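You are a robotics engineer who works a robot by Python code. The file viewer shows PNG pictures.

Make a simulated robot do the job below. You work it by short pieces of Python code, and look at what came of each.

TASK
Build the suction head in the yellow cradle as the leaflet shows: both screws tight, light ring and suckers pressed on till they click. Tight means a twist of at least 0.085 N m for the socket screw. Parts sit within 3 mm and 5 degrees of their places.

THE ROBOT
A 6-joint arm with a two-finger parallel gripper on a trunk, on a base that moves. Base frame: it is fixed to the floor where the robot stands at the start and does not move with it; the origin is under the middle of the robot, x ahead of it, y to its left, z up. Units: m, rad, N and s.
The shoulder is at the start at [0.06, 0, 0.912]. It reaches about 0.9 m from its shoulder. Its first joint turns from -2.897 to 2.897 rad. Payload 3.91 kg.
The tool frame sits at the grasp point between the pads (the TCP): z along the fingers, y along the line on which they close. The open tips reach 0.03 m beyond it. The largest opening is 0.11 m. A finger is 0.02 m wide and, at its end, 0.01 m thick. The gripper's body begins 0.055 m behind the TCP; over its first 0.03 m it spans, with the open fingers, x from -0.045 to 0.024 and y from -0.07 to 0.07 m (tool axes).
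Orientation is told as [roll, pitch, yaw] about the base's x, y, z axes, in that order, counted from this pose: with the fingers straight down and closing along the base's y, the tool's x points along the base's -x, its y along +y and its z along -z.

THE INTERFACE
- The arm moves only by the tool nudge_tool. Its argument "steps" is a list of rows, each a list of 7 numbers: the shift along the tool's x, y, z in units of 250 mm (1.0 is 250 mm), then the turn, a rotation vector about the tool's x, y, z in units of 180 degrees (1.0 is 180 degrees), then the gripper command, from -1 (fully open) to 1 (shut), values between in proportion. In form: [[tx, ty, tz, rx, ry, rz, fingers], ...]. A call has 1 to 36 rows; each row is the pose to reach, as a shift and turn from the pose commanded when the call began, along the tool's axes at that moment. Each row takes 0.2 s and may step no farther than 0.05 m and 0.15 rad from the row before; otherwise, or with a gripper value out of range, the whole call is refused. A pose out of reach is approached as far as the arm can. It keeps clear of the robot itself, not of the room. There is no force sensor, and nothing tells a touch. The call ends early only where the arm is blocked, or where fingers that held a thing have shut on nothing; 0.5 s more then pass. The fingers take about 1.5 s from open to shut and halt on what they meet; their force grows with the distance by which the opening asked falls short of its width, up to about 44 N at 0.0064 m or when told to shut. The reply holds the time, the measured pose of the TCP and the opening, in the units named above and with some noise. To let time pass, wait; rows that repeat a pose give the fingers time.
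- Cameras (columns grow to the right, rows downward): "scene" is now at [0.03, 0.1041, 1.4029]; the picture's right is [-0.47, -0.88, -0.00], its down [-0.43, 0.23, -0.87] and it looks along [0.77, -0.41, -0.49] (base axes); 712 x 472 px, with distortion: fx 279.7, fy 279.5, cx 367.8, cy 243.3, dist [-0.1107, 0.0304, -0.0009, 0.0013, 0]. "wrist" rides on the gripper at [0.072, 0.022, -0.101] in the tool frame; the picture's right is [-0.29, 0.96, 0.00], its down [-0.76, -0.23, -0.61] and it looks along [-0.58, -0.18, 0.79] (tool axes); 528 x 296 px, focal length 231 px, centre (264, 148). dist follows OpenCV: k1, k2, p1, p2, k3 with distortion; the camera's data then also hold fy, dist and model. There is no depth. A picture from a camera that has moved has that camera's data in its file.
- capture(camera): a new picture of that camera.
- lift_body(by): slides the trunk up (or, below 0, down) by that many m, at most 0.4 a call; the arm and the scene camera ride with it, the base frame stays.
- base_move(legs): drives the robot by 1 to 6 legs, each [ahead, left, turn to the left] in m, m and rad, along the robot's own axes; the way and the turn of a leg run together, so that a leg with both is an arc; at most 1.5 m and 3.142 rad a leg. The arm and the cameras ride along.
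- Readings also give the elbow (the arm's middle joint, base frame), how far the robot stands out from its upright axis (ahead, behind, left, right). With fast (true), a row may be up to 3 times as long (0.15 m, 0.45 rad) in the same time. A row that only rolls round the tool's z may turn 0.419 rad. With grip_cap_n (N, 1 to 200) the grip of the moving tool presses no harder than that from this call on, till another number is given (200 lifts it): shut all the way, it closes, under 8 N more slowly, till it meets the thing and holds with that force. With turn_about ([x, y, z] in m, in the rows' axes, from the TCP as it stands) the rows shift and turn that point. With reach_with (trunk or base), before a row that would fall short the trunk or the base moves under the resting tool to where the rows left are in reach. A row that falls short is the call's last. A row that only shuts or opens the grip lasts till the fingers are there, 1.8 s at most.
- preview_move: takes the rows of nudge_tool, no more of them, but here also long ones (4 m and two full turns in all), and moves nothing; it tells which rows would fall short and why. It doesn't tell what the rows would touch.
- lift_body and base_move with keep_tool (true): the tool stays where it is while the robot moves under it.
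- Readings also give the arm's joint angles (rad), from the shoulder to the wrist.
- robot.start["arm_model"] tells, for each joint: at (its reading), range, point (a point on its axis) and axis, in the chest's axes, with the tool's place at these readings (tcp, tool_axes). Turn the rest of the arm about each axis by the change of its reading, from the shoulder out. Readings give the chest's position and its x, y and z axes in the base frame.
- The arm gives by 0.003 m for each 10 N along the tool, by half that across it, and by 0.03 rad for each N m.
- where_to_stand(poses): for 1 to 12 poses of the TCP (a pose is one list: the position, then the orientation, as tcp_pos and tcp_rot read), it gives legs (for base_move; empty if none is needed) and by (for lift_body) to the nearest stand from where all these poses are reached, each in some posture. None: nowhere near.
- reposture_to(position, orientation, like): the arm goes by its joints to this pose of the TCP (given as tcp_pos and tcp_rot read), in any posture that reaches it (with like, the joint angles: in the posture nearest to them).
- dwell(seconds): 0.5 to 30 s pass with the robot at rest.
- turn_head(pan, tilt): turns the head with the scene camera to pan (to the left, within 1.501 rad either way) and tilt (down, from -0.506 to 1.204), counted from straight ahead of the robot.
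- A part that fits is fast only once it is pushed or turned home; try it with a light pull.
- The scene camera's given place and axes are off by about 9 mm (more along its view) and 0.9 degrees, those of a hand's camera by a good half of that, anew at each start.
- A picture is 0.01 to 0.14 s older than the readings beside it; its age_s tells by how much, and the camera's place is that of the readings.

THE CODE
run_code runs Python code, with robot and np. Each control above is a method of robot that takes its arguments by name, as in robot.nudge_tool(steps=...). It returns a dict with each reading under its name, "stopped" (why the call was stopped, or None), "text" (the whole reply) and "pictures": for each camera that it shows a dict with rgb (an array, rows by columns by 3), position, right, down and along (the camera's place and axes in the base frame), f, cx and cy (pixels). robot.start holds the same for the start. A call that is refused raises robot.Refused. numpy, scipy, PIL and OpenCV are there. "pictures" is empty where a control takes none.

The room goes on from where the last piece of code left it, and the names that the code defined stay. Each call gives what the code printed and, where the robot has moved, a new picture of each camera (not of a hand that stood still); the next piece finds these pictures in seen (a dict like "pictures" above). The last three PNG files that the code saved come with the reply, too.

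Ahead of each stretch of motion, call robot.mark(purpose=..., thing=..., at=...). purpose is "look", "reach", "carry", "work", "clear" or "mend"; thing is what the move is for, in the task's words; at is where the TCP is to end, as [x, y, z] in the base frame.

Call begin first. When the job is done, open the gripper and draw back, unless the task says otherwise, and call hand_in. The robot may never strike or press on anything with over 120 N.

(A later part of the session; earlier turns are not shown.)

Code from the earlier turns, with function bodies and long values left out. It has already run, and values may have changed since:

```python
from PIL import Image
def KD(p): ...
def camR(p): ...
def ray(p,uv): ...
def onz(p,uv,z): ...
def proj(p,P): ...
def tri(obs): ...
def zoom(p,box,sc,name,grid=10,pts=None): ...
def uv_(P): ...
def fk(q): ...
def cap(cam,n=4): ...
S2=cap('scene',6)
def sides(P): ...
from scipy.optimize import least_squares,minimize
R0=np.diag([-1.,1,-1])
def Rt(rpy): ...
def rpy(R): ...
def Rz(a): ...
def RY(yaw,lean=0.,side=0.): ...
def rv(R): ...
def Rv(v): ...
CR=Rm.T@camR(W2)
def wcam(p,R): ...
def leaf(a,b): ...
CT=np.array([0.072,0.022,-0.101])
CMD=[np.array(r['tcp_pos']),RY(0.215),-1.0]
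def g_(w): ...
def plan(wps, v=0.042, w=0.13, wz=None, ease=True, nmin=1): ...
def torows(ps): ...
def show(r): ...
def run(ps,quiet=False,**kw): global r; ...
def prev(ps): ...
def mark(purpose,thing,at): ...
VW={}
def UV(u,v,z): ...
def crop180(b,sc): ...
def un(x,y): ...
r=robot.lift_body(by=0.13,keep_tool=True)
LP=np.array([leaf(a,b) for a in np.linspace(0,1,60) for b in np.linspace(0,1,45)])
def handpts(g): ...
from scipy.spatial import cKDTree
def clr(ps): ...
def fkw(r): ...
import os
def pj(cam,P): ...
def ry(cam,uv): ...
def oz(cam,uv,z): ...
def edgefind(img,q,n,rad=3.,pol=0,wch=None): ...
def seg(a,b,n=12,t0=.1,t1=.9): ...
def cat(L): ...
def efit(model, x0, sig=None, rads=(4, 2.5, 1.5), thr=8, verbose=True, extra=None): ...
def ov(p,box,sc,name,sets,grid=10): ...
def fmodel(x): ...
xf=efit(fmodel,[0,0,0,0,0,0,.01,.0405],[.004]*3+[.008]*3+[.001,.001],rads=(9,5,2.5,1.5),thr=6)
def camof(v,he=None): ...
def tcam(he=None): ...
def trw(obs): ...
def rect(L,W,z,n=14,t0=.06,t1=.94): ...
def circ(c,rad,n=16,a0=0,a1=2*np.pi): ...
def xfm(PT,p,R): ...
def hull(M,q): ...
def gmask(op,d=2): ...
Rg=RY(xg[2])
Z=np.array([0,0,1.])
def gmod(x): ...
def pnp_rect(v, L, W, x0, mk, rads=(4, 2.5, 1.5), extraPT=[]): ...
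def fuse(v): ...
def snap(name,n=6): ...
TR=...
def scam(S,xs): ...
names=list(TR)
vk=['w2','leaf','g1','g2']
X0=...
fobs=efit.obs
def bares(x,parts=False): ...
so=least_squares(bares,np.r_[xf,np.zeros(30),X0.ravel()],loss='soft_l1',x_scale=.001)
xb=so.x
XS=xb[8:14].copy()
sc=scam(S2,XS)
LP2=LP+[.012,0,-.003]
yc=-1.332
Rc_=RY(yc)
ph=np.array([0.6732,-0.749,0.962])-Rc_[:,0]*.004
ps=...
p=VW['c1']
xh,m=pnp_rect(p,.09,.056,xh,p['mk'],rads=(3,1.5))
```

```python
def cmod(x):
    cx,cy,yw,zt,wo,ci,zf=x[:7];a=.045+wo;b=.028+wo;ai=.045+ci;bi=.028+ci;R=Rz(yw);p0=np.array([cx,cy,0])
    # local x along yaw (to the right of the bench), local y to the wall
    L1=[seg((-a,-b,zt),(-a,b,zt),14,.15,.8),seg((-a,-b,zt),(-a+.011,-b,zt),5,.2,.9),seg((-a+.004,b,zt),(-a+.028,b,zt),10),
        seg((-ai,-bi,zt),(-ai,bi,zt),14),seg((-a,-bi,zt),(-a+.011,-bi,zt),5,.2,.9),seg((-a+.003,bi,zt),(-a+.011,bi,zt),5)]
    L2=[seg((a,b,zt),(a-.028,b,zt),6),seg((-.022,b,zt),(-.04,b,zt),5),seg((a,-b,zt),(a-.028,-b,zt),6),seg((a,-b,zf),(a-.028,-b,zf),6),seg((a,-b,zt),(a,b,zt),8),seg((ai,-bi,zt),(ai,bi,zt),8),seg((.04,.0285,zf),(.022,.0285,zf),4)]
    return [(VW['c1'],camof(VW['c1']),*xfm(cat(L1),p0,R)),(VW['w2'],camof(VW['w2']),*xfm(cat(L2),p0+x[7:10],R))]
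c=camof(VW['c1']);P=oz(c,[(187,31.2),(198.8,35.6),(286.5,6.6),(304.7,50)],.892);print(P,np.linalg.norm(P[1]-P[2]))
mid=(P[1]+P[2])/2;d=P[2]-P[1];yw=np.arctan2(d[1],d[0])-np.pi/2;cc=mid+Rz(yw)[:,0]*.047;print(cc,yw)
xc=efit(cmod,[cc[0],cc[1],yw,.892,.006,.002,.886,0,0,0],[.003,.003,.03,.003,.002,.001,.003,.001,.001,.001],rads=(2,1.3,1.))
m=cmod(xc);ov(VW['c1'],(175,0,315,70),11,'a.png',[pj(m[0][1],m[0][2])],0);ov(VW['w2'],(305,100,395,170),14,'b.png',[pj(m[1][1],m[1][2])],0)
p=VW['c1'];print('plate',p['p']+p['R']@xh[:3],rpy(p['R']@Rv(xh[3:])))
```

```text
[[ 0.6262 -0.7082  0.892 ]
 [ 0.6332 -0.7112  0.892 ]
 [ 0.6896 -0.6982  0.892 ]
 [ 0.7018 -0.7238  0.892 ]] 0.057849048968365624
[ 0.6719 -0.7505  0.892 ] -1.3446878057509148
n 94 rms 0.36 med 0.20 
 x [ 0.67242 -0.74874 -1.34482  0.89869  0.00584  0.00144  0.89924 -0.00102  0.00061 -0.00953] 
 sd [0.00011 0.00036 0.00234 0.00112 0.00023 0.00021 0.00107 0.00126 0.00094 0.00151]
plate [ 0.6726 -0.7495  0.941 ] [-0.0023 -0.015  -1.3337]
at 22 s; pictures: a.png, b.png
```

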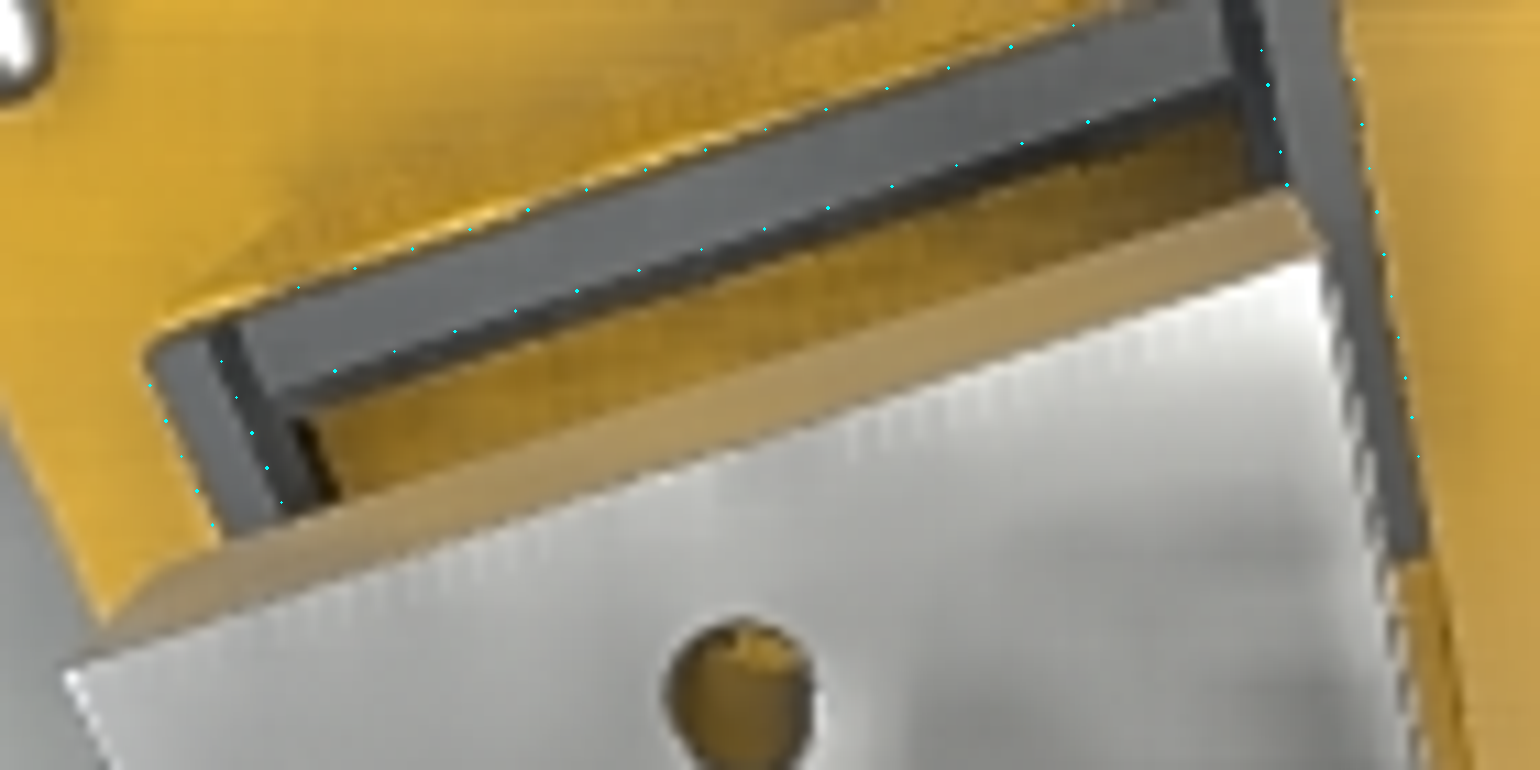

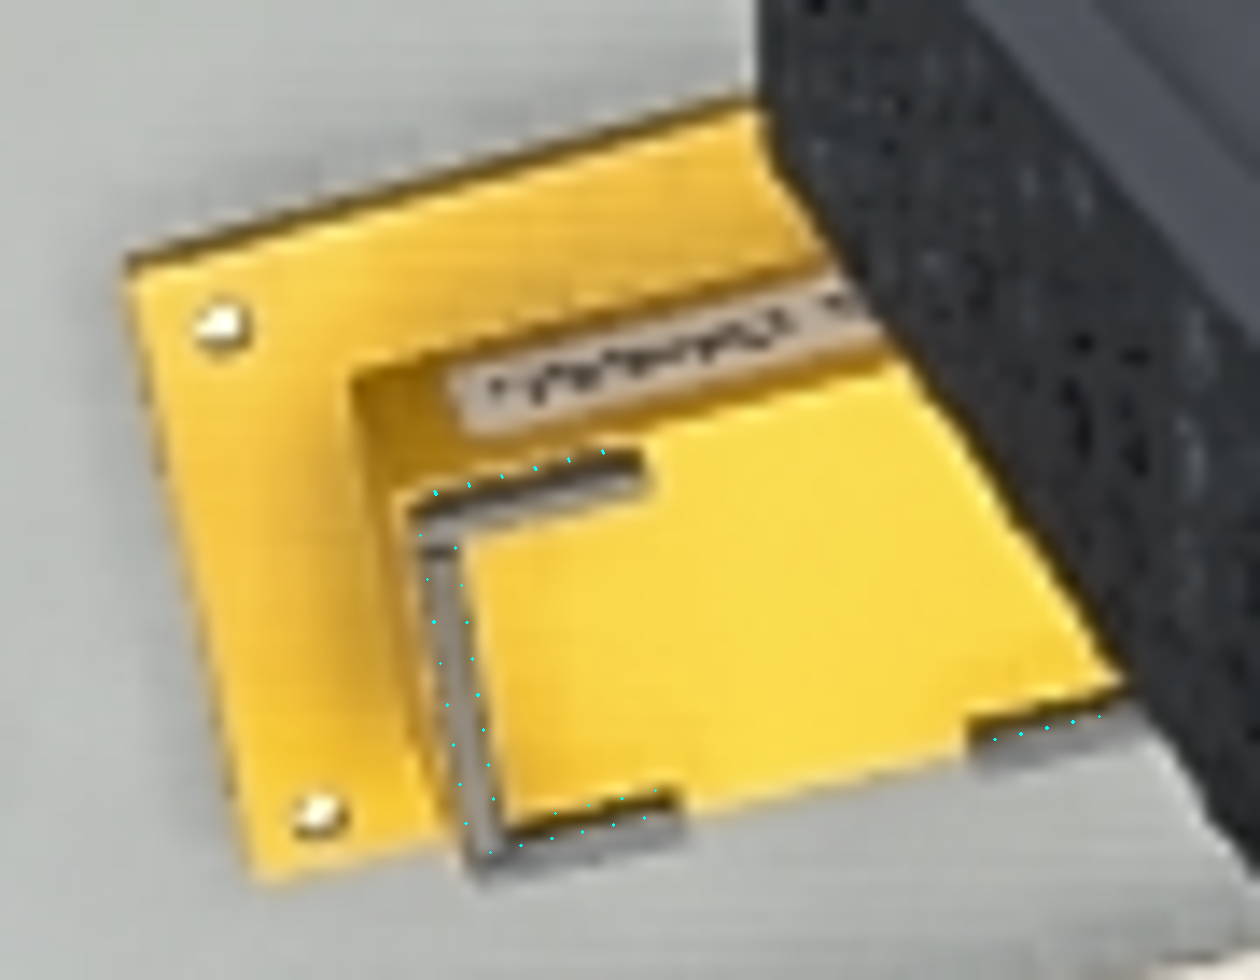

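```python
print(trw([('c1',(304.7,50)),('w2',(374,155))]))
def cres(x):
    cx,cy,yw,zt,wo,ci,gp=x[:7];a=.045+wo;b=.028+wo;ai=.045+ci;bi=.028+ci;R=Rz(yw);p0=np.array([cx,cy,zt])
    T=lambda P:np.array(P)@R.T+p0
    e1=pj(camof(VW['c1']),T([(-a,-b,0),(-ai,-bi,0),(-ai,bi,0),(-gp,b,0),(-a,-bi,0)]))-[(187,31.2),(196.2,36.7),(290.3,5.2),(304.7,50),(193.2,29)]
    e2=pj(camof(VW['w2']),T([(a,-b,0),(a,b,0),(-gp,b,0),(gp,b,0),(gp,-b,0)])+x[7:10])-[(333.5,137.3),(338.2,163.0),(374,155),(353.7,159.5),(350.8,133.3)]
    return np.r_[e1.ravel()/.3,e2.ravel()/.3,x[7:10]/.0015,(ci-.002)/.0005]
so=least_squares(cres,[.672,-.75,-1.34,.89,.006,.002,.02,0,0,0],x_scale=.001);xc=so.x;print(xc,np.round(so.fun,1))
```

```text
(array([ 0.701 , -0.7226,  0.8953]), [array([-0.5, -0.4]), array([-0.1,  0.2])])
[ 0.6725 -0.7496 -1.3443  0.8968  0.0061  0.002   0.0199 -0.0007 -0.0001 -0.001 ] [ 0.3  0.4  0.  -1.4 -1.3  0.2  1.1 -0.1 -0.1  0.8  1.2 -0.5 -0.5  0.5 -0.1  0.6 -0.4  0.7 -0.2 -0.9 -0.4 -0.1 -0.7 -0.1]
at 22 s; pictures: none, as the robot has not moved
```

```python
def step(dp,dr=(0,0,0),g=None,v=.02,**kw):
    return run(plan([(CMD[0]+np.array(dp,float),Rv(np.array(dr,float))@CMD[1],CMD[2] if g is None else g)],v=v),**kw)
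mark('carry','grey base plate',CMD[0]+[0,0,-.037])
step([0,0,-.028],np.array([0,0,-.0106])+Rc_[:,1]*.004,v=.016)
p=snap('c2');zoom(p,(140,0,360,200),6,'a.png',10)
def rimpts(x):
    a=.045+x[4];b=.028+x[4];return xfm(cat(rect(2*a,2*b,0,30,0,1)+rect(.09+2*x[5],.056+2*x[5],0,30,0,1)),[x[0],x[1],x[3]],Rz(x[2]))[0]
ov(p,(140,0,360,200),6,'a.png',[pj(camof(p),rimpts(xc))]);print('plate',p['p']+p['R']@xh[:3],rpy(p['R']@Rv(xh[3:])))
```

```text
t 23.3 tcp [0.6753, -0.7537, 0.9345] [0.002, 0.001, -1.338] open 0.0559 q [0.738, 0.675, 0.0, 1.456, 0.002, 1.011, 0.813] chest [0.2062, -0.5298, 1.0396] stop None
   meas-cmd mm [ 1.2 -0.8  0.5] mrad [-2.5 -2.7  4.6]
c2 pose [ 0.675  -0.7534  0.9338] [ 0.0012  0.002  -1.3386] -cmd mm [ 0.9 -0.5 -0.2] mrad [-1.7 -1.6  4. ]
plate [ 0.6734 -0.7495  0.9138] [ 0.0007 -0.0069 -1.3407]
at 23 s; pictures: scene, wrist, a.png
```

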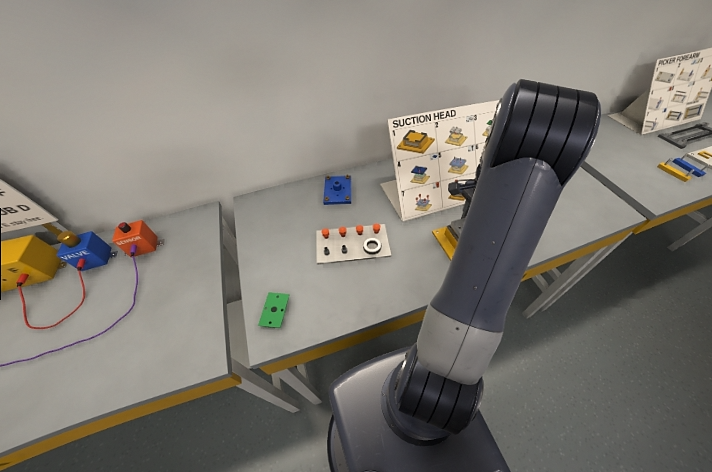

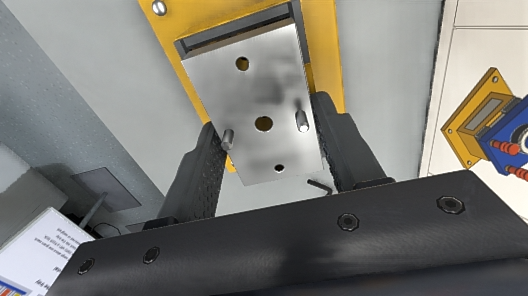

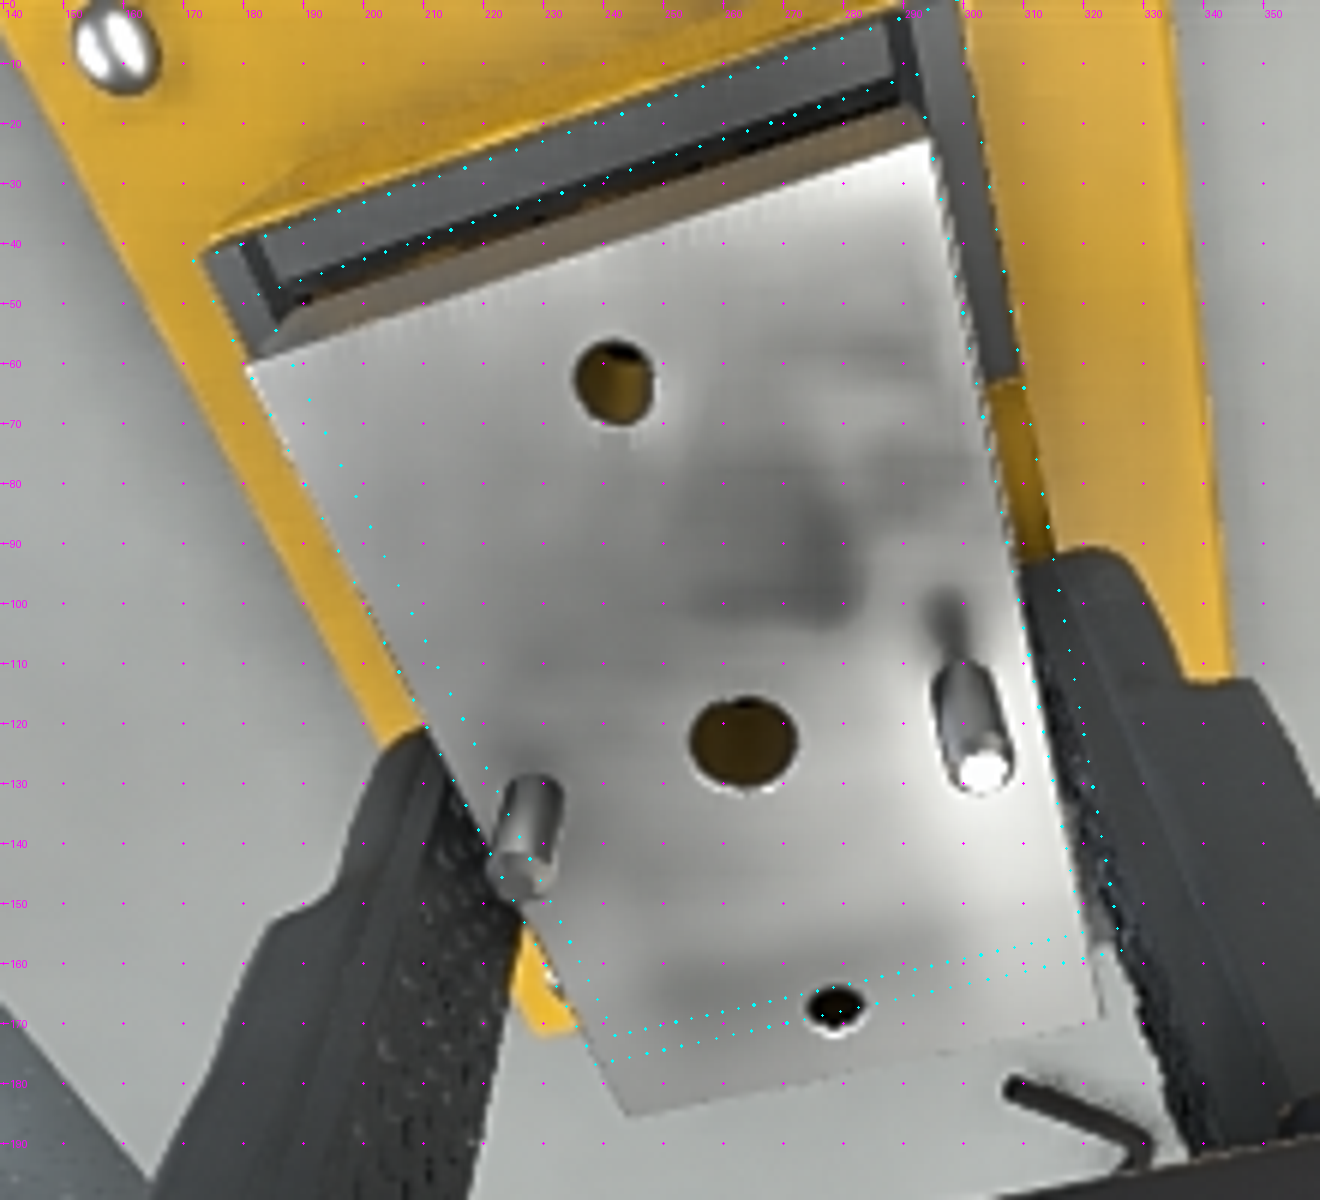

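```python
dp=CMD[1]@[.0005,-.0006,0]+[0,0,-.0108]
mark('carry','grey base plate',CMD[0]+dp)
step(dp,(0,0,-.002),v=.005)
p=snap('c3')
xh3,m=pnp_rect(p,.09,.056,xh,p['mk'],rads=(3,1.5))
ov(p,(140,0,360,200),6,'a.png',[pj(camof(p),rimpts(xc))]);print('plate',p['p']+p['R']@xh3[:3],rpy(p['R']@Rv(xh3[3:])))
```

```text
t 24.2 tcp [0.6749, -0.7539, 0.9276] [0.001, 0.003, -1.348] open 0.0559 q [0.738, 0.688, 0.0, 1.457, 0.003, 0.998, 0.82] chest [0.2054, -0.5301, 1.0405] stop None
   meas-cmd mm [ 1.5 -1.4  4.4] mrad [-0.7 -1.2 -3.4]
c3 pose [ 0.6748 -0.7534  0.9281] [ 0.001   0.0033 -1.3468] -cmd mm [ 1.3 -0.9  4.9] mrad [-0.4 -1.2 -2.2]
n 67 rms 0.41 med 0.21 
 x [ 0.00434 -0.00047  0.01951  0.01866 -0.00236  0.00763] 
 sd [0.00006 0.00008 0.00017 0.00623 0.00286 0.00192]
plate [ 0.6733 -0.7492  0.9086] [-0.0176  0.0009 -1.3544]
at 24 s; pictures: scene, wrist, a.png
```

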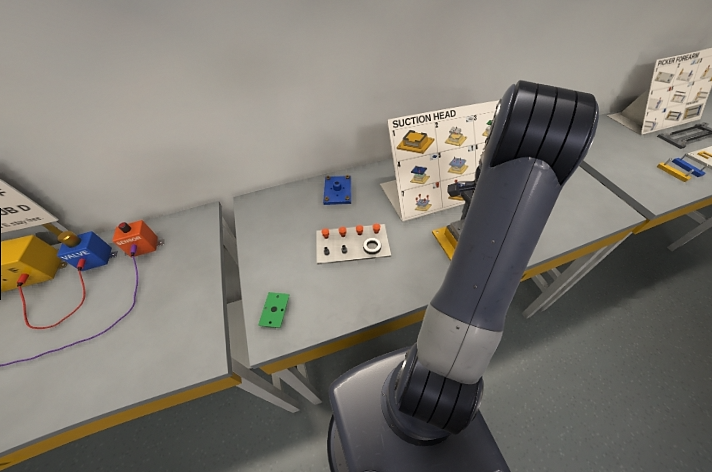

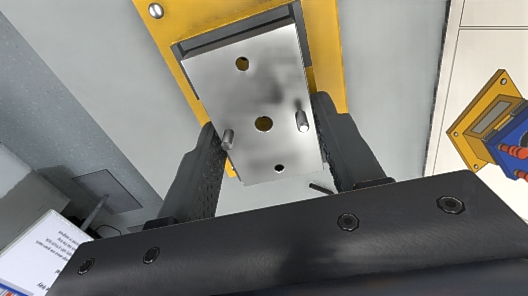

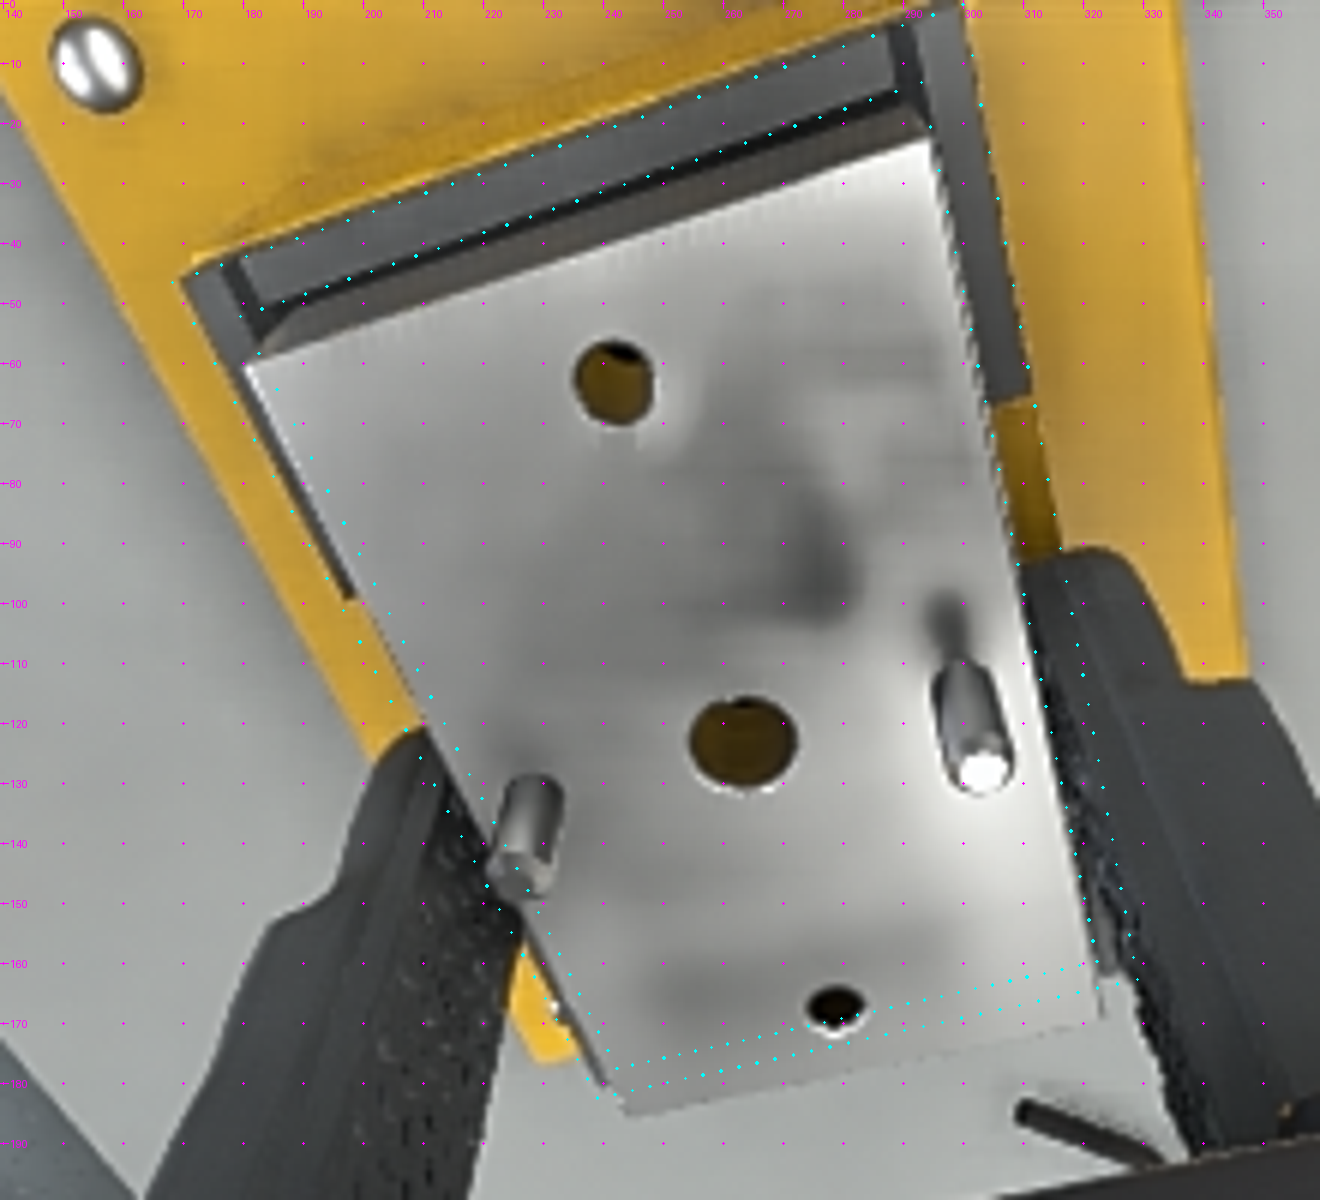

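```python
def multi(items,name,cols=2):
    ims=[]
    for p,b,sc,*rest in items:
        ov(p,b,sc,'t.png',rest[0] if rest else [],5 if sc>=10 else 10);ims.append(Image.open('t.png').copy())
    os.remove('t.png');w=max(i.width for i in ims);h=max(i.height for i in ims)
    o=Image.new('RGB',(w*cols,h*(-(-len(ims)//cols))))
    for i,m in enumerate(ims):o.paste(m,(w*(i%cols),h*(i//cols)))
    o.save(name)
def gam(p,g=.55): return dict(p,rgb=(255*(np.clip(p['f32'],0,255)/255)**g).astype(np.uint8))
def rmod(x):
    wo,ci=x[0],x[1];a=.045+wo;b=.028+wo;ai=.045+ci;bi=.028+ci;out=[]
    for i,k in enumerate(('c1','c2','c3')):
        L=[seg((-a,-b,0),(-a,b,0),14,.15,.8),seg((-a,-b,0),(-a+(.028 if k=='c3' else .009),-b,0),8,.2,.9),seg((-a+.004,b,0),(-a+.028,b,0),10)]
        if k=='c3':L+=[seg((.026,-b,0),(a-.002,-b,0),6)]
        L2=[seg((-ai,-bi,0),(-ai,bi,0),14),seg((-a+.006,-bi,0),(-a,-bi,0),5,.2,.8),seg((-a+.002,bi,0),(-a+.007,bi,0),5)]
        p0=x[2:5]+x[6+4*i:9+4*i];R=Rz(x[5]+x[9+4*i])
        out+=[(VW[k],camof(VW[k]),*xfm(cat(L),p0,R)),(VW[k],camof(VW[k]),*xfm(cat(L2),p0,R),dict(pol=-1))]
    return out
xr=efit(rmod,np.r_[.006,.002,.6725,-.7493,.896,-1.344,np.zeros(12)],[.002,.001,.003,.003,.003,.02]+[.0004,.0004,.0004,.002]*3,rads=(2.5,1.5,1))
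m=rmod(xr)
def platepts(k,x,h): return xfm(cat(rect(.09,.056,-h,30,0,1)),VW[k]['p']+VW[k]['R']@x[:3],VW[k]['R']@Rv(x[3:])@R0)[0]
print('cradle in c3',xr[2:5]+xr[14:17],xr[5]+xr[17]);p=VW['c3'];print('plate bottom',p['p']+p['R']@(xh[:3]+[0,0,.014]),rpy(p['R']@Rv(xh[3:])))
multi([(gam(VW[k]),b,14,[pj(m[2*i][1],np.r_[m[2*i][2],m[2*i+1][2]]),pj(camof(VW[k]),platepts(k,xh,.014))]) for i,k in((1,'c2'),(2,'c3')) for b in((165,28,220,68),(260,0,315,40))],'a.png')
```

```text
n 172 rms 0.38 med 0.24 
 x [ 0.00668  0.00217  0.67243 -0.74981  0.89435 -1.34372 -0.00019 -0.00025  0.00021 -0.00082  0.00007  0.00024 -0.00005 -0.00053  0.00011 -0.
 -0.00018  0.00165] 
 sd [0.00049 0.00043 0.00029 0.00078 0.00197 0.00187 0.00026 0.00027 0.0004  0.00185 0.00025 0.00027 0.00029 0.00176 0.00025 0.00027 0.00032 0.00202]
cradle in c3 [ 0.6725 -0.7498  0.8942] -1.3420662055217982
plate bottom [ 0.6732 -0.7495  0.894 ] [ 0.0006 -0.0056 -1.349 ]
at 24 s; pictures: a.png
```

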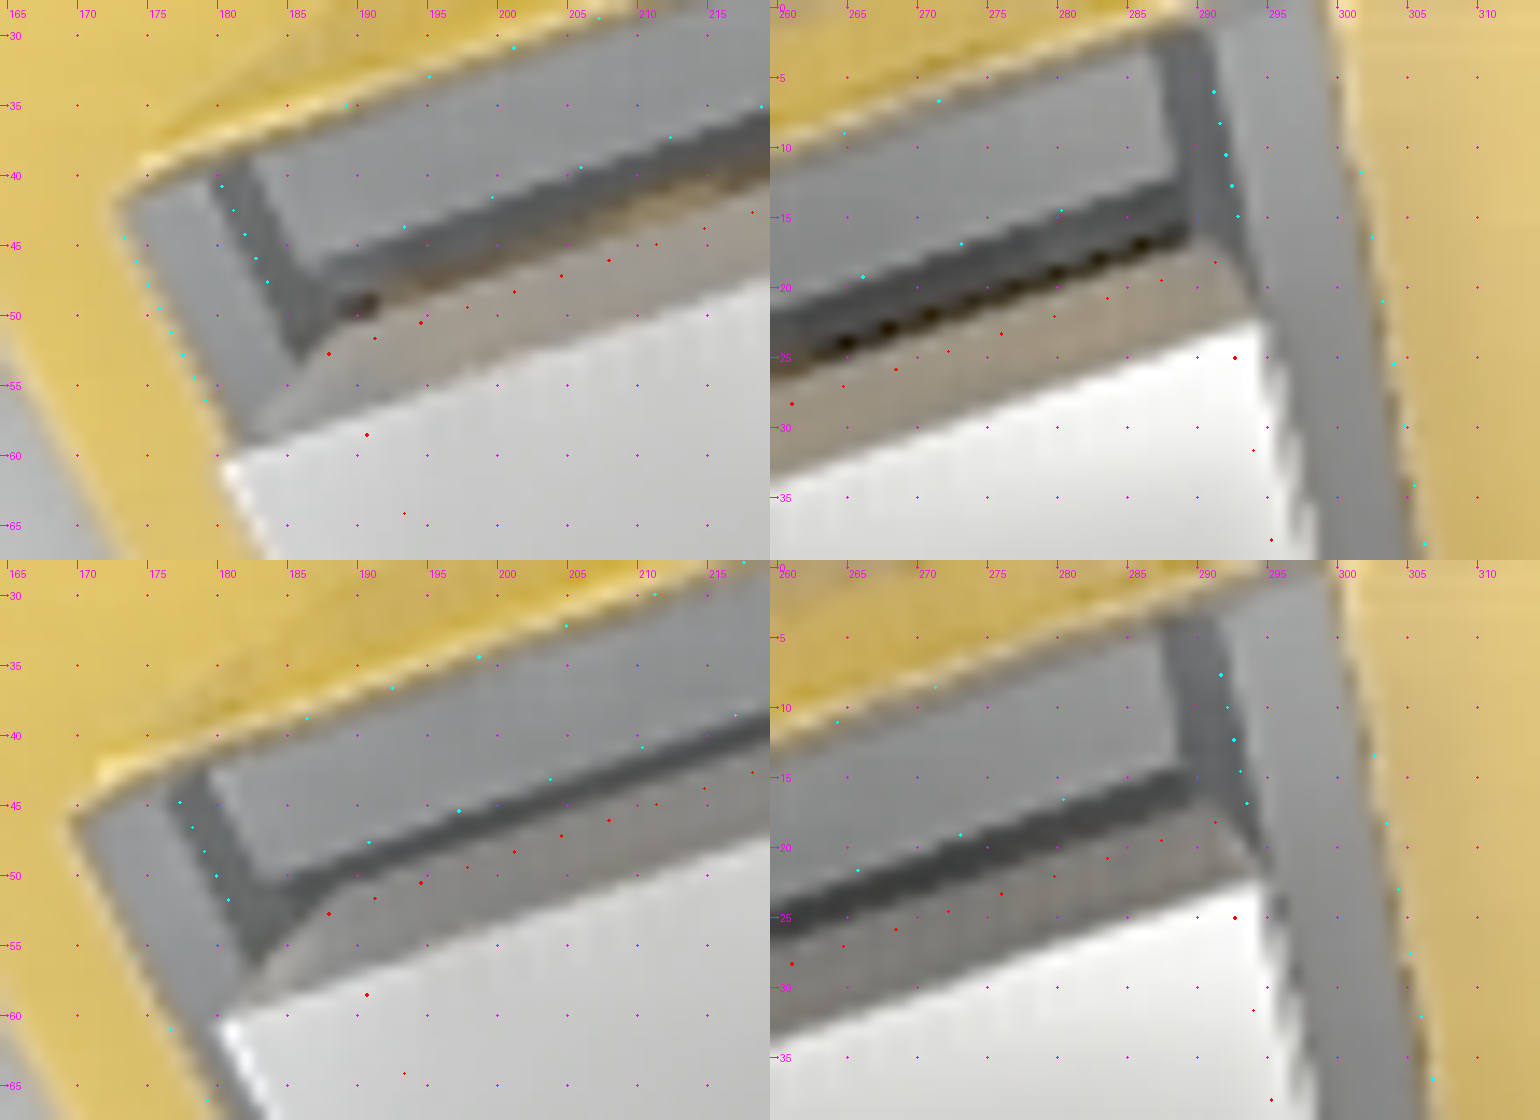

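```python
dp=CMD[1]@[-.0008,-.0013,0];Rn=Rz(.005)@CMD[1];p0=CMD[0].copy()
mark('carry','grey base plate',p0+dp)
run([(p0+dp*.6+Z*.002,Rn,1),(p0+dp+Z*.002,Rn,1),(p0+dp+Z*.0005,Rn,1),(p0+dp-Z*.0005,Rn,1)])
p=snap('c4');print('plate top',p['p']+p['R']@xh[:3])
multi([(gam(VW[k]),b,14) for k in('c3','c4') for b in((160,28,215,68),(260,0,315,40))],'a.png')
```

```text
t 25.2 tcp [0.6737, -0.7545, 0.9236] [0.002, 0.0, -1.341] open 0.0559 q [0.74, 0.691, 0.0, 1.468, 0.002, 0.981, 0.813] chest [0.2061, -0.531, 1.0403] stop None
   meas-cmd mm [ 1.3 -0.9  0.9] mrad [-3.4 -2.9 -1.4]
c4 pose [ 0.6733 -0.7544  0.9232] [ 0.0019  0.0007 -1.3405] -cmd mm [ 1.  -0.8  0.5] mrad [-2.8 -2.6 -0.9]
plate top [ 0.6718 -0.7506  0.9031]
at 25 s; pictures: scene, wrist, a.png
```

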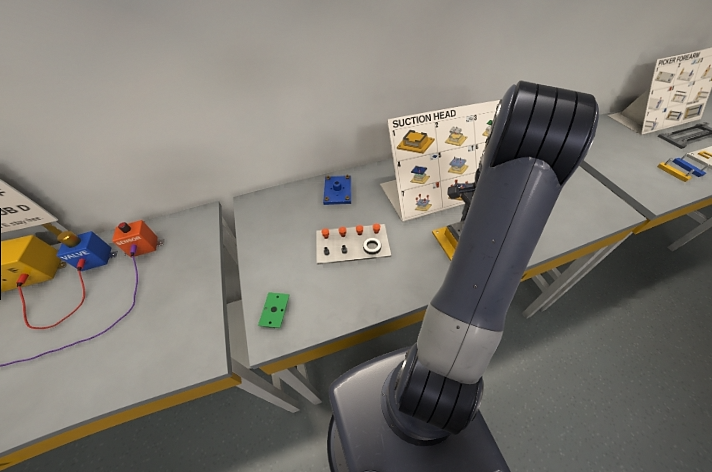

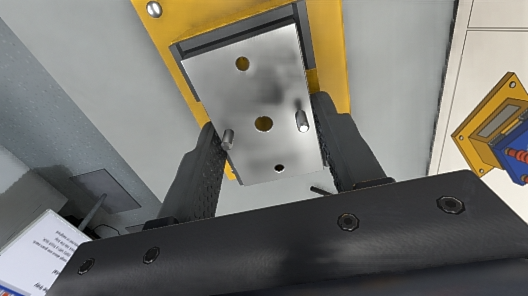

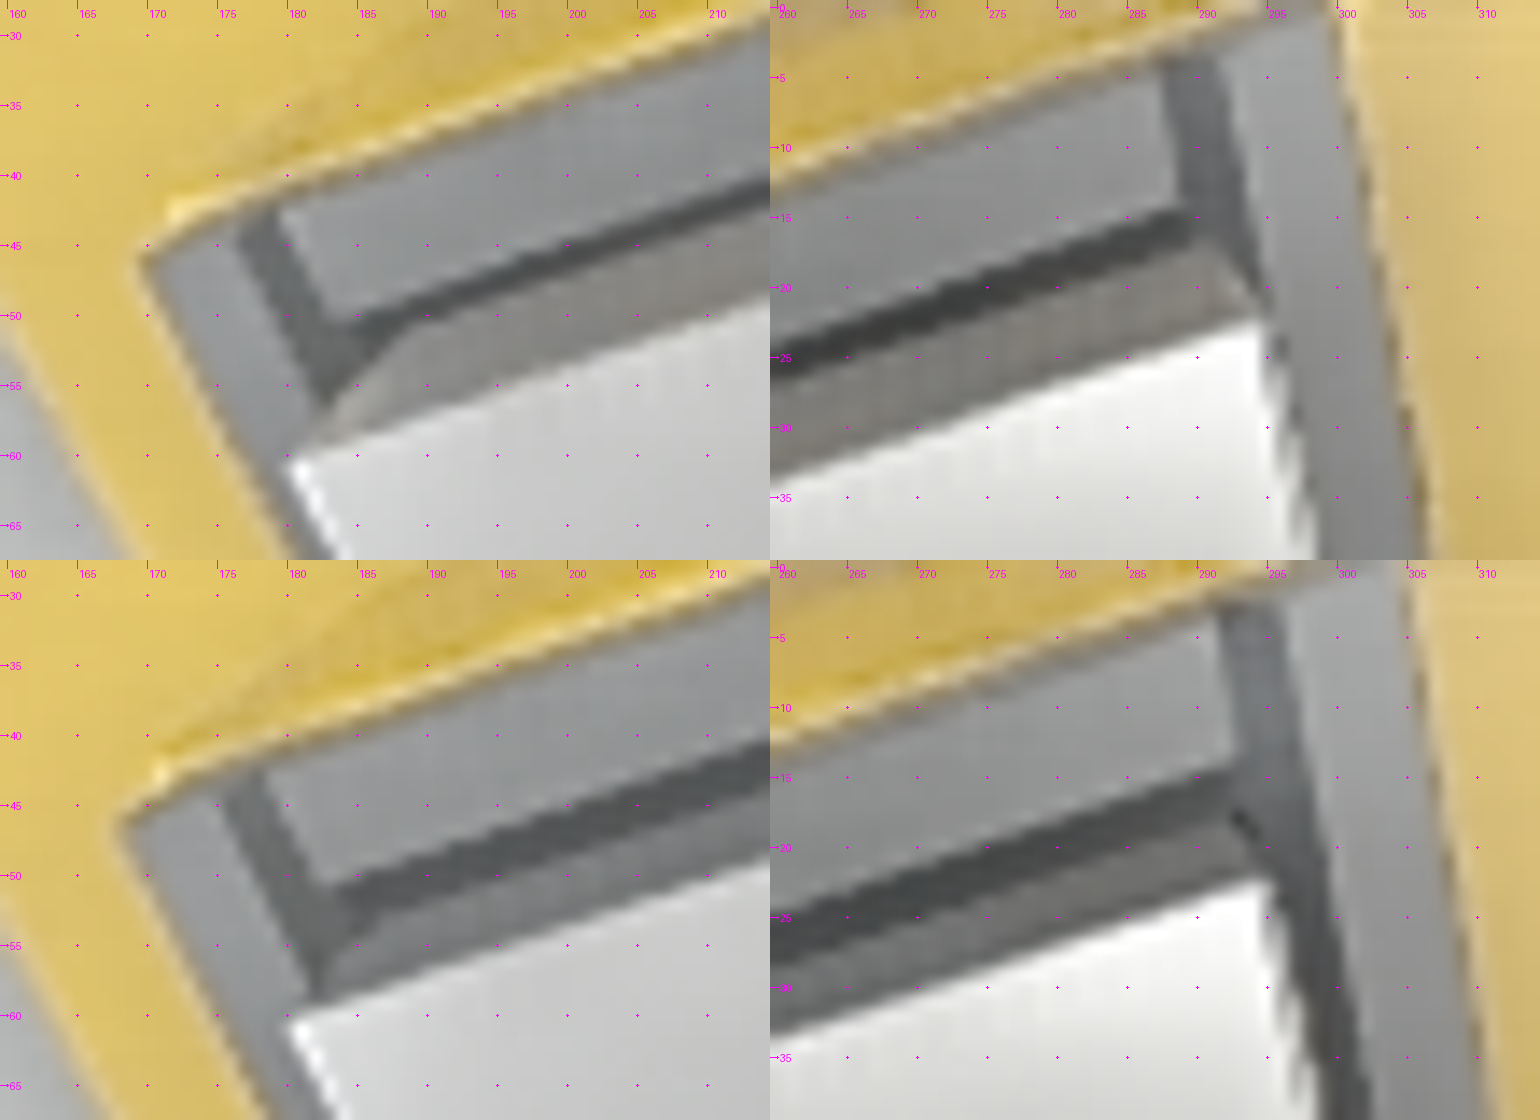

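```python
p0=CMD[0].copy();Rn=CMD[1]
mark('clear','grey base plate',p0+Z*.05)
run([(p0-Z*.0005,Rn,1),(p0-Z*.0005,Rn,g_(.08))]+[(p0+Z*h,Rn,g_(.08)) for h in(.008,.024,.041,.05)])
p=snap('c5');zoom(p,(140,0,360,200),6,'a.png',10)
x,m=pnp_rect(p,.09,.056,xh+[0,0,.05,0,0,0],p['mk'],rads=(3,1.5));print('plate',p['p']+p['R']@x[:3],rpy(p['R']@Rv(x[3:])))
P=onz(sc,[(250.5,265),(274.5,267),(262,304),(236.5,301.5)],.862);print(P,P.mean(0),sides(P))
```

```text
t 27.2 tcp [0.6742, -0.754, 0.9731] [0.002, -0.002, -1.341] open 0.0797 q [0.738, 0.614, 0.0, 1.417, 0.002, 1.108, 0.817] chest [0.2059, -0.5307, 1.0404] stop None
   meas-cmd mm [ 1.8 -0.4  0.4] mrad [-5.4 -3.3 -1.4]
c5 pose [ 0.6747 -0.7534  0.9734] [ 0.0022  0.0006 -1.3414] -cmd mm [2.3 0.2 0.7] mrad [-2.8 -2.9 -1.9]
n 96 rms 0.19 med 0.13 
 x [ 0.00416 -0.00165  0.07035 -0.01298 -0.00958 -0.00201] 
 sd [0.00006 0.00005 0.00024 0.00677 0.0041  0.00145]
plate [ 0.6723 -0.7496  0.903 ] [ 0.0152 -0.009  -1.3395]
[[ 0.5596 -0.1849  0.862 ]
 [ 0.5474 -0.2398  0.862 ]
 [ 0.4605 -0.2205  0.862 ]
 [ 0.4721 -0.1665  0.862 ]] [ 0.5099 -0.2029  0.862 ] [0.0894 0.0562 0.089  0.0552]
at 27 s; pictures: scene, wrist, a.png
```

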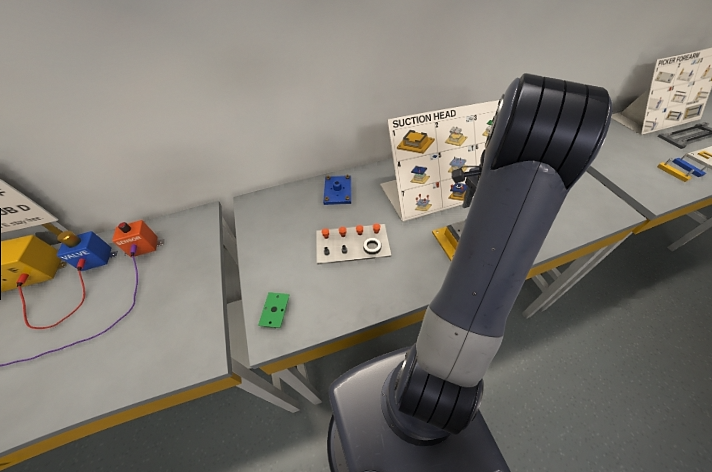

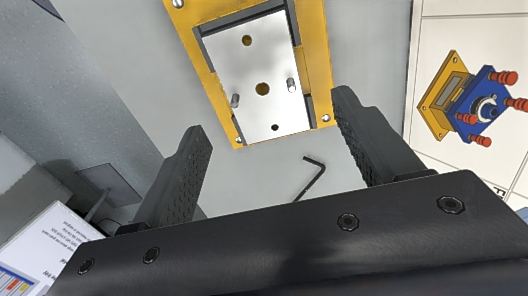

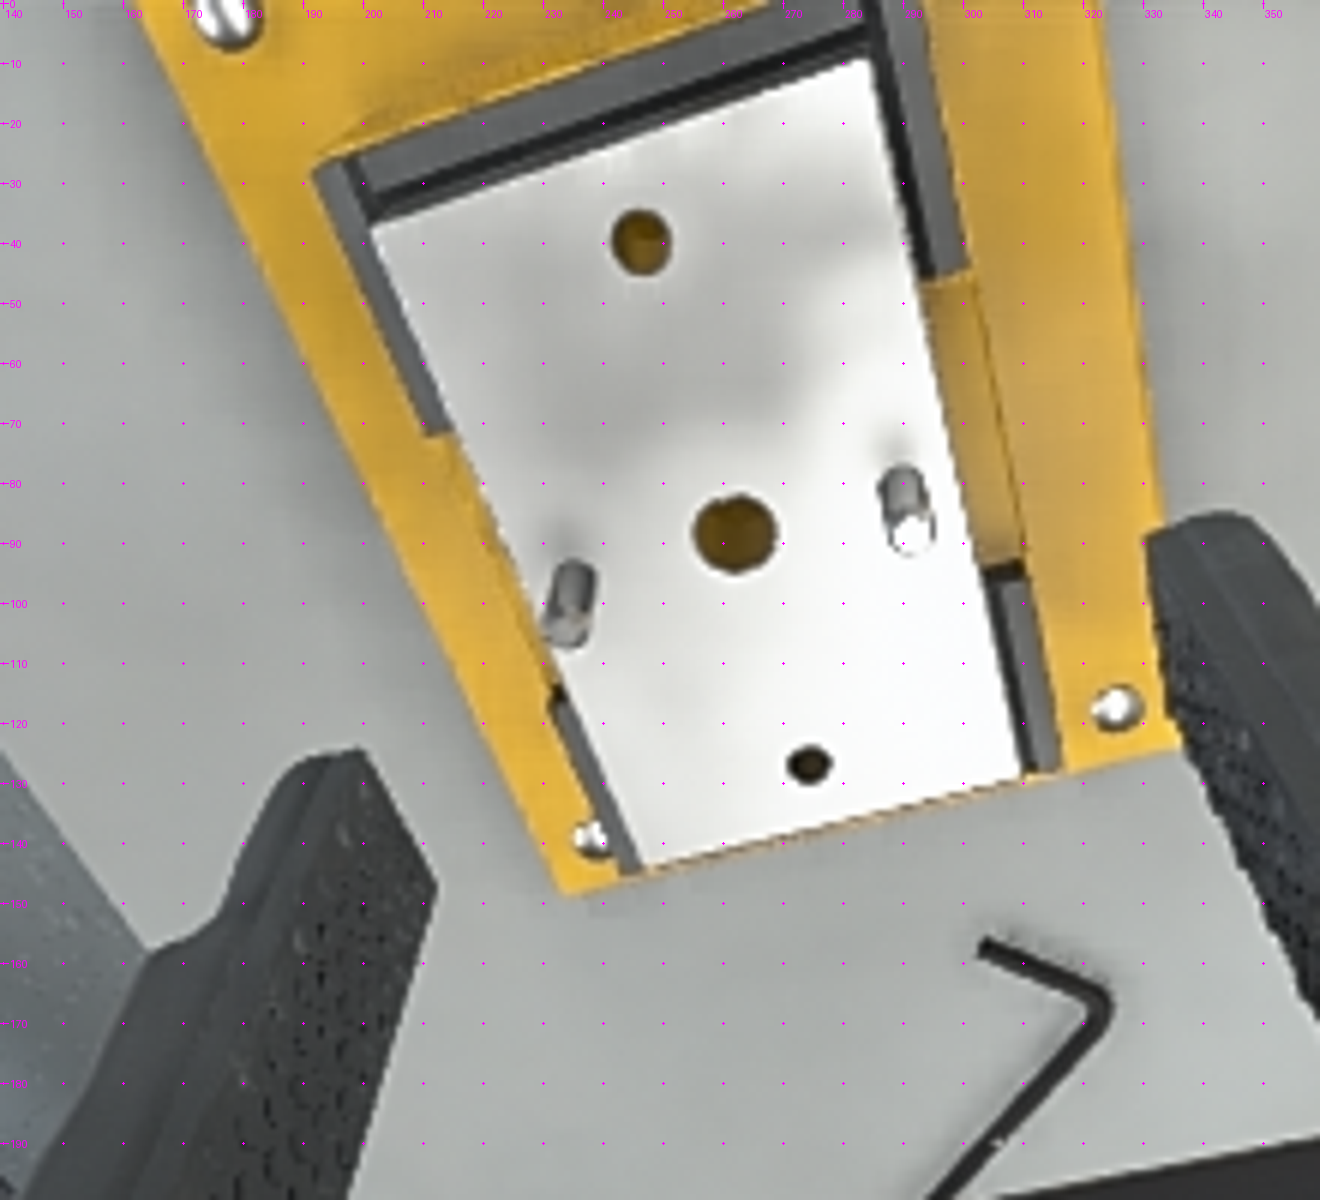

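```python
d=(P[0]+P[1]-P[2]-P[3]);yk=np.arctan2(d[1],d[0]);Rk=RY(yk);print(yk)
pk=np.r_[P.mean(0)[:2],.94]+Rk[:,0]*.012
mark('reach','green gasket',pk)
run(plan([(np.array([.60,-.53,.99]),RY(-.9),g_(.08)),(pk,Rk,g_(.08))]))
p=snap('k1');zoom(p,(140,0,380,200),6,'a.png',10)
x,m=pnp_rect(p,.09,.056,np.r_[p['R'].T@(P.mean(0)-p['p']),0,0,0],p['mk'],rads=(8,5,3,1.5));print('gasket',p['p']+p['R']@x[:3],rpy(p['R']@Rv(x[3:])))
ov(p,(140,0,380,200),6,'a.png',[pj(m[1],m[2])])
```

```text
-0.21289132752920595
t 31.3 tcp [0.4998, -0.2022, 0.9362] [-0.003, -0.002, -0.22] open 0.0797 q [-0.714, 0.501, 0.0, 1.738, -0.003, 0.906, 1.148] chest [0.2053, -0.5281, 1.0417] stop None
   meas-cmd mm [ 1.6 -1.8 -3.8] mrad [-3.4 -1.3 -7.1]
k1 pose [ 0.4996 -0.2015  0.9372] [-0.0046 -0.0008 -0.2189] -cmd mm [ 1.4 -1.1 -2.8] mrad [-4.7  0.2 -6.1]
n 96 rms 0.27 med 0.08 
 x [-0.00929  0.00058  0.07404 -0.01084 -0.0049  -0.01018] 
 sd [0.00009 0.00005 0.00023 0.00638 0.00338 0.00149]
gasket [ 0.5088 -0.2033  0.8632] [ 0.0062 -0.0057 -0.2088]
at 31 s; pictures: scene, wrist, a.png
```

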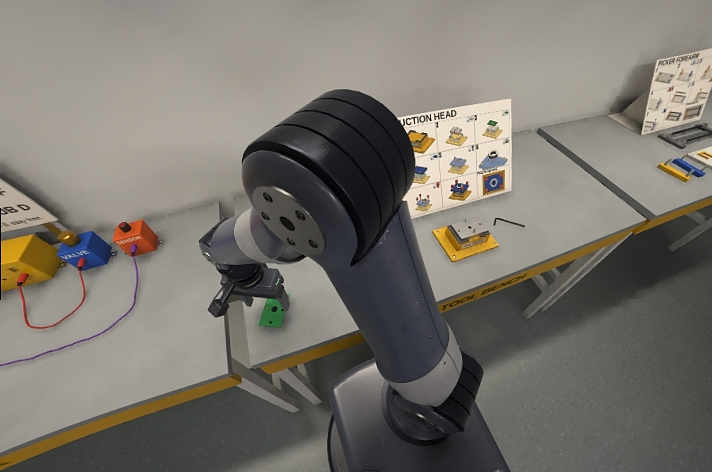

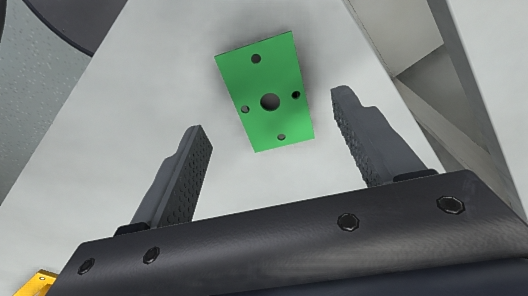

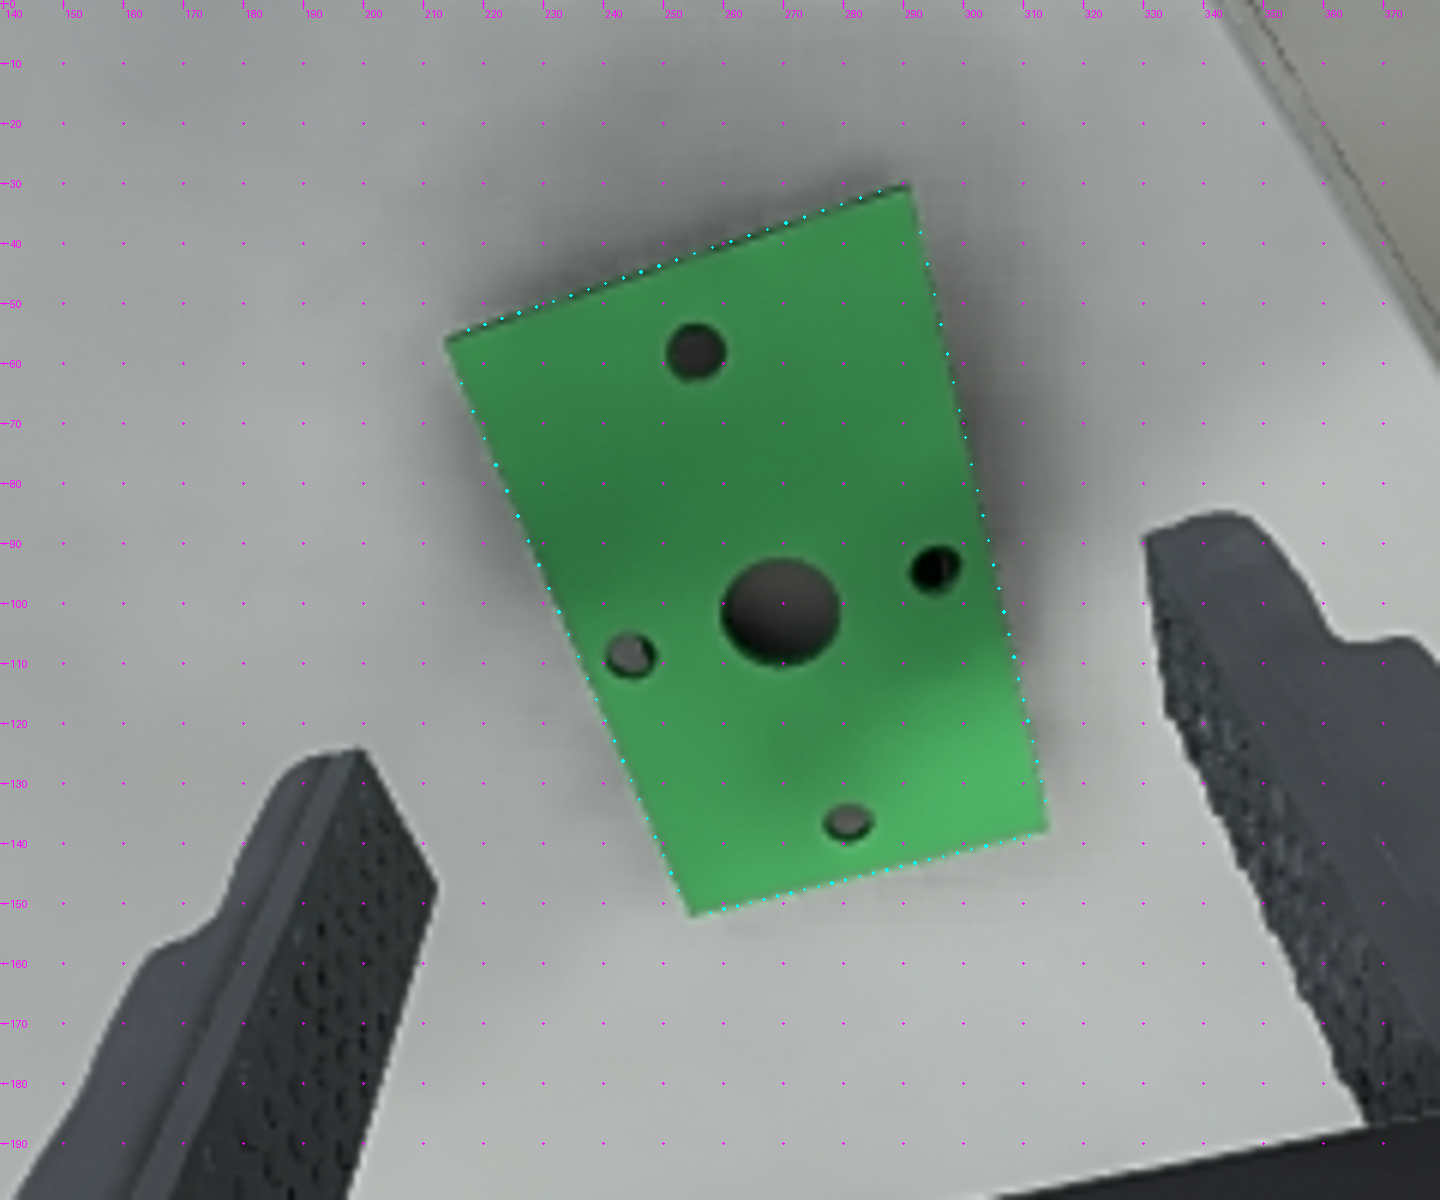

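```python
G0=p['p']+p['R']@x[:3];Rk=RY(-.208)
pk=np.r_[G0[:2]-[.001,-.0006],.8632-.0045+.03+.0008]
mark('reach','green gasket',pk)
run(plan([(pk+Z*.018,Rk,g_(.072)),(pk,Rk,g_(.072))],v=.022))
p=snap('k2')
x,m=pnp_rect(p,.09,.056,np.r_[p['R'].T@(G0-p['p']),0,0,0],p['mk'],rads=(8,5,3,1.5));print('gasket',p['p']+p['R']@x[:3],rpy(p['R']@Rv(x[3:])))
if abs(x[1])<.003 and .022<x[2]<.0268:
    run([(CMD[0]+CMD[1][:,1]*x[1],CMD[1],1)],grip_cap_n=12)
    p=snap('k3');x,m=pnp_rect(p,.09,.056,x,p['mk'],rads=(5,3,1.5))
ov(p,(140,0,380,200),6,'a.png',[pj(m[1],m[2])])
```

```text
t 32.5 tcp [0.5094, -0.2039, 0.887] [-0.006, -0.001, -0.208] open 0.0717 q [-0.691, 0.614, 0.0, 1.756, -0.005, 0.777, 1.117] chest [0.2054, -0.528, 1.0417] stop None
   meas-cmd mm [ 1.6 -1.2 -2.5] mrad [-6.1  0.3 -0. ]
k2 pose [ 0.5096 -0.2036  0.8881] [-0.0066 -0.     -0.2087] -cmd mm [ 1.9 -0.9 -1.4] mrad [-6.5  1.4 -0.7]
n 95 rms 0.40 med 0.12 
 x [ 0.00016  0.0009   0.02485 -0.01128 -0.00162  0.0005 ] 
 sd [0.00008 0.00004 0.00014 0.00435 0.00233 0.00129]
gasket [ 0.5096 -0.2029  0.8633] [ 0.0047 -0.0016 -0.2092]
t 34.0 tcp [0.509, -0.2028, 0.8881] [-0.006, -0.001, -0.208] open 0.056 q [-0.695, 0.616, 0.0, 1.751, -0.005, 0.78, 1.121] chest [0.2052, -0.5281, 1.0417] stop None
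   meas-cmd mm [ 1.1 -1.  -1.4] mrad [-6.1  0.3 -0. ]
k3 pose [ 0.5097 -0.2019  0.888 ] [-0.0068  0.0001 -0.2083] -cmd mm [ 1.8 -0.1 -1.5] mrad [-6.7  1.6 -0.3]
n 77 rms 0.42 med 0.12 
 x [ 0.00021 -0.0002   0.02513 -0.01038  0.00063  0.00116] 
 sd [0.00007 0.00005 0.00015 0.00433 0.00239 0.00128]
at 34 s; pictures: scene, wrist, a.png
```

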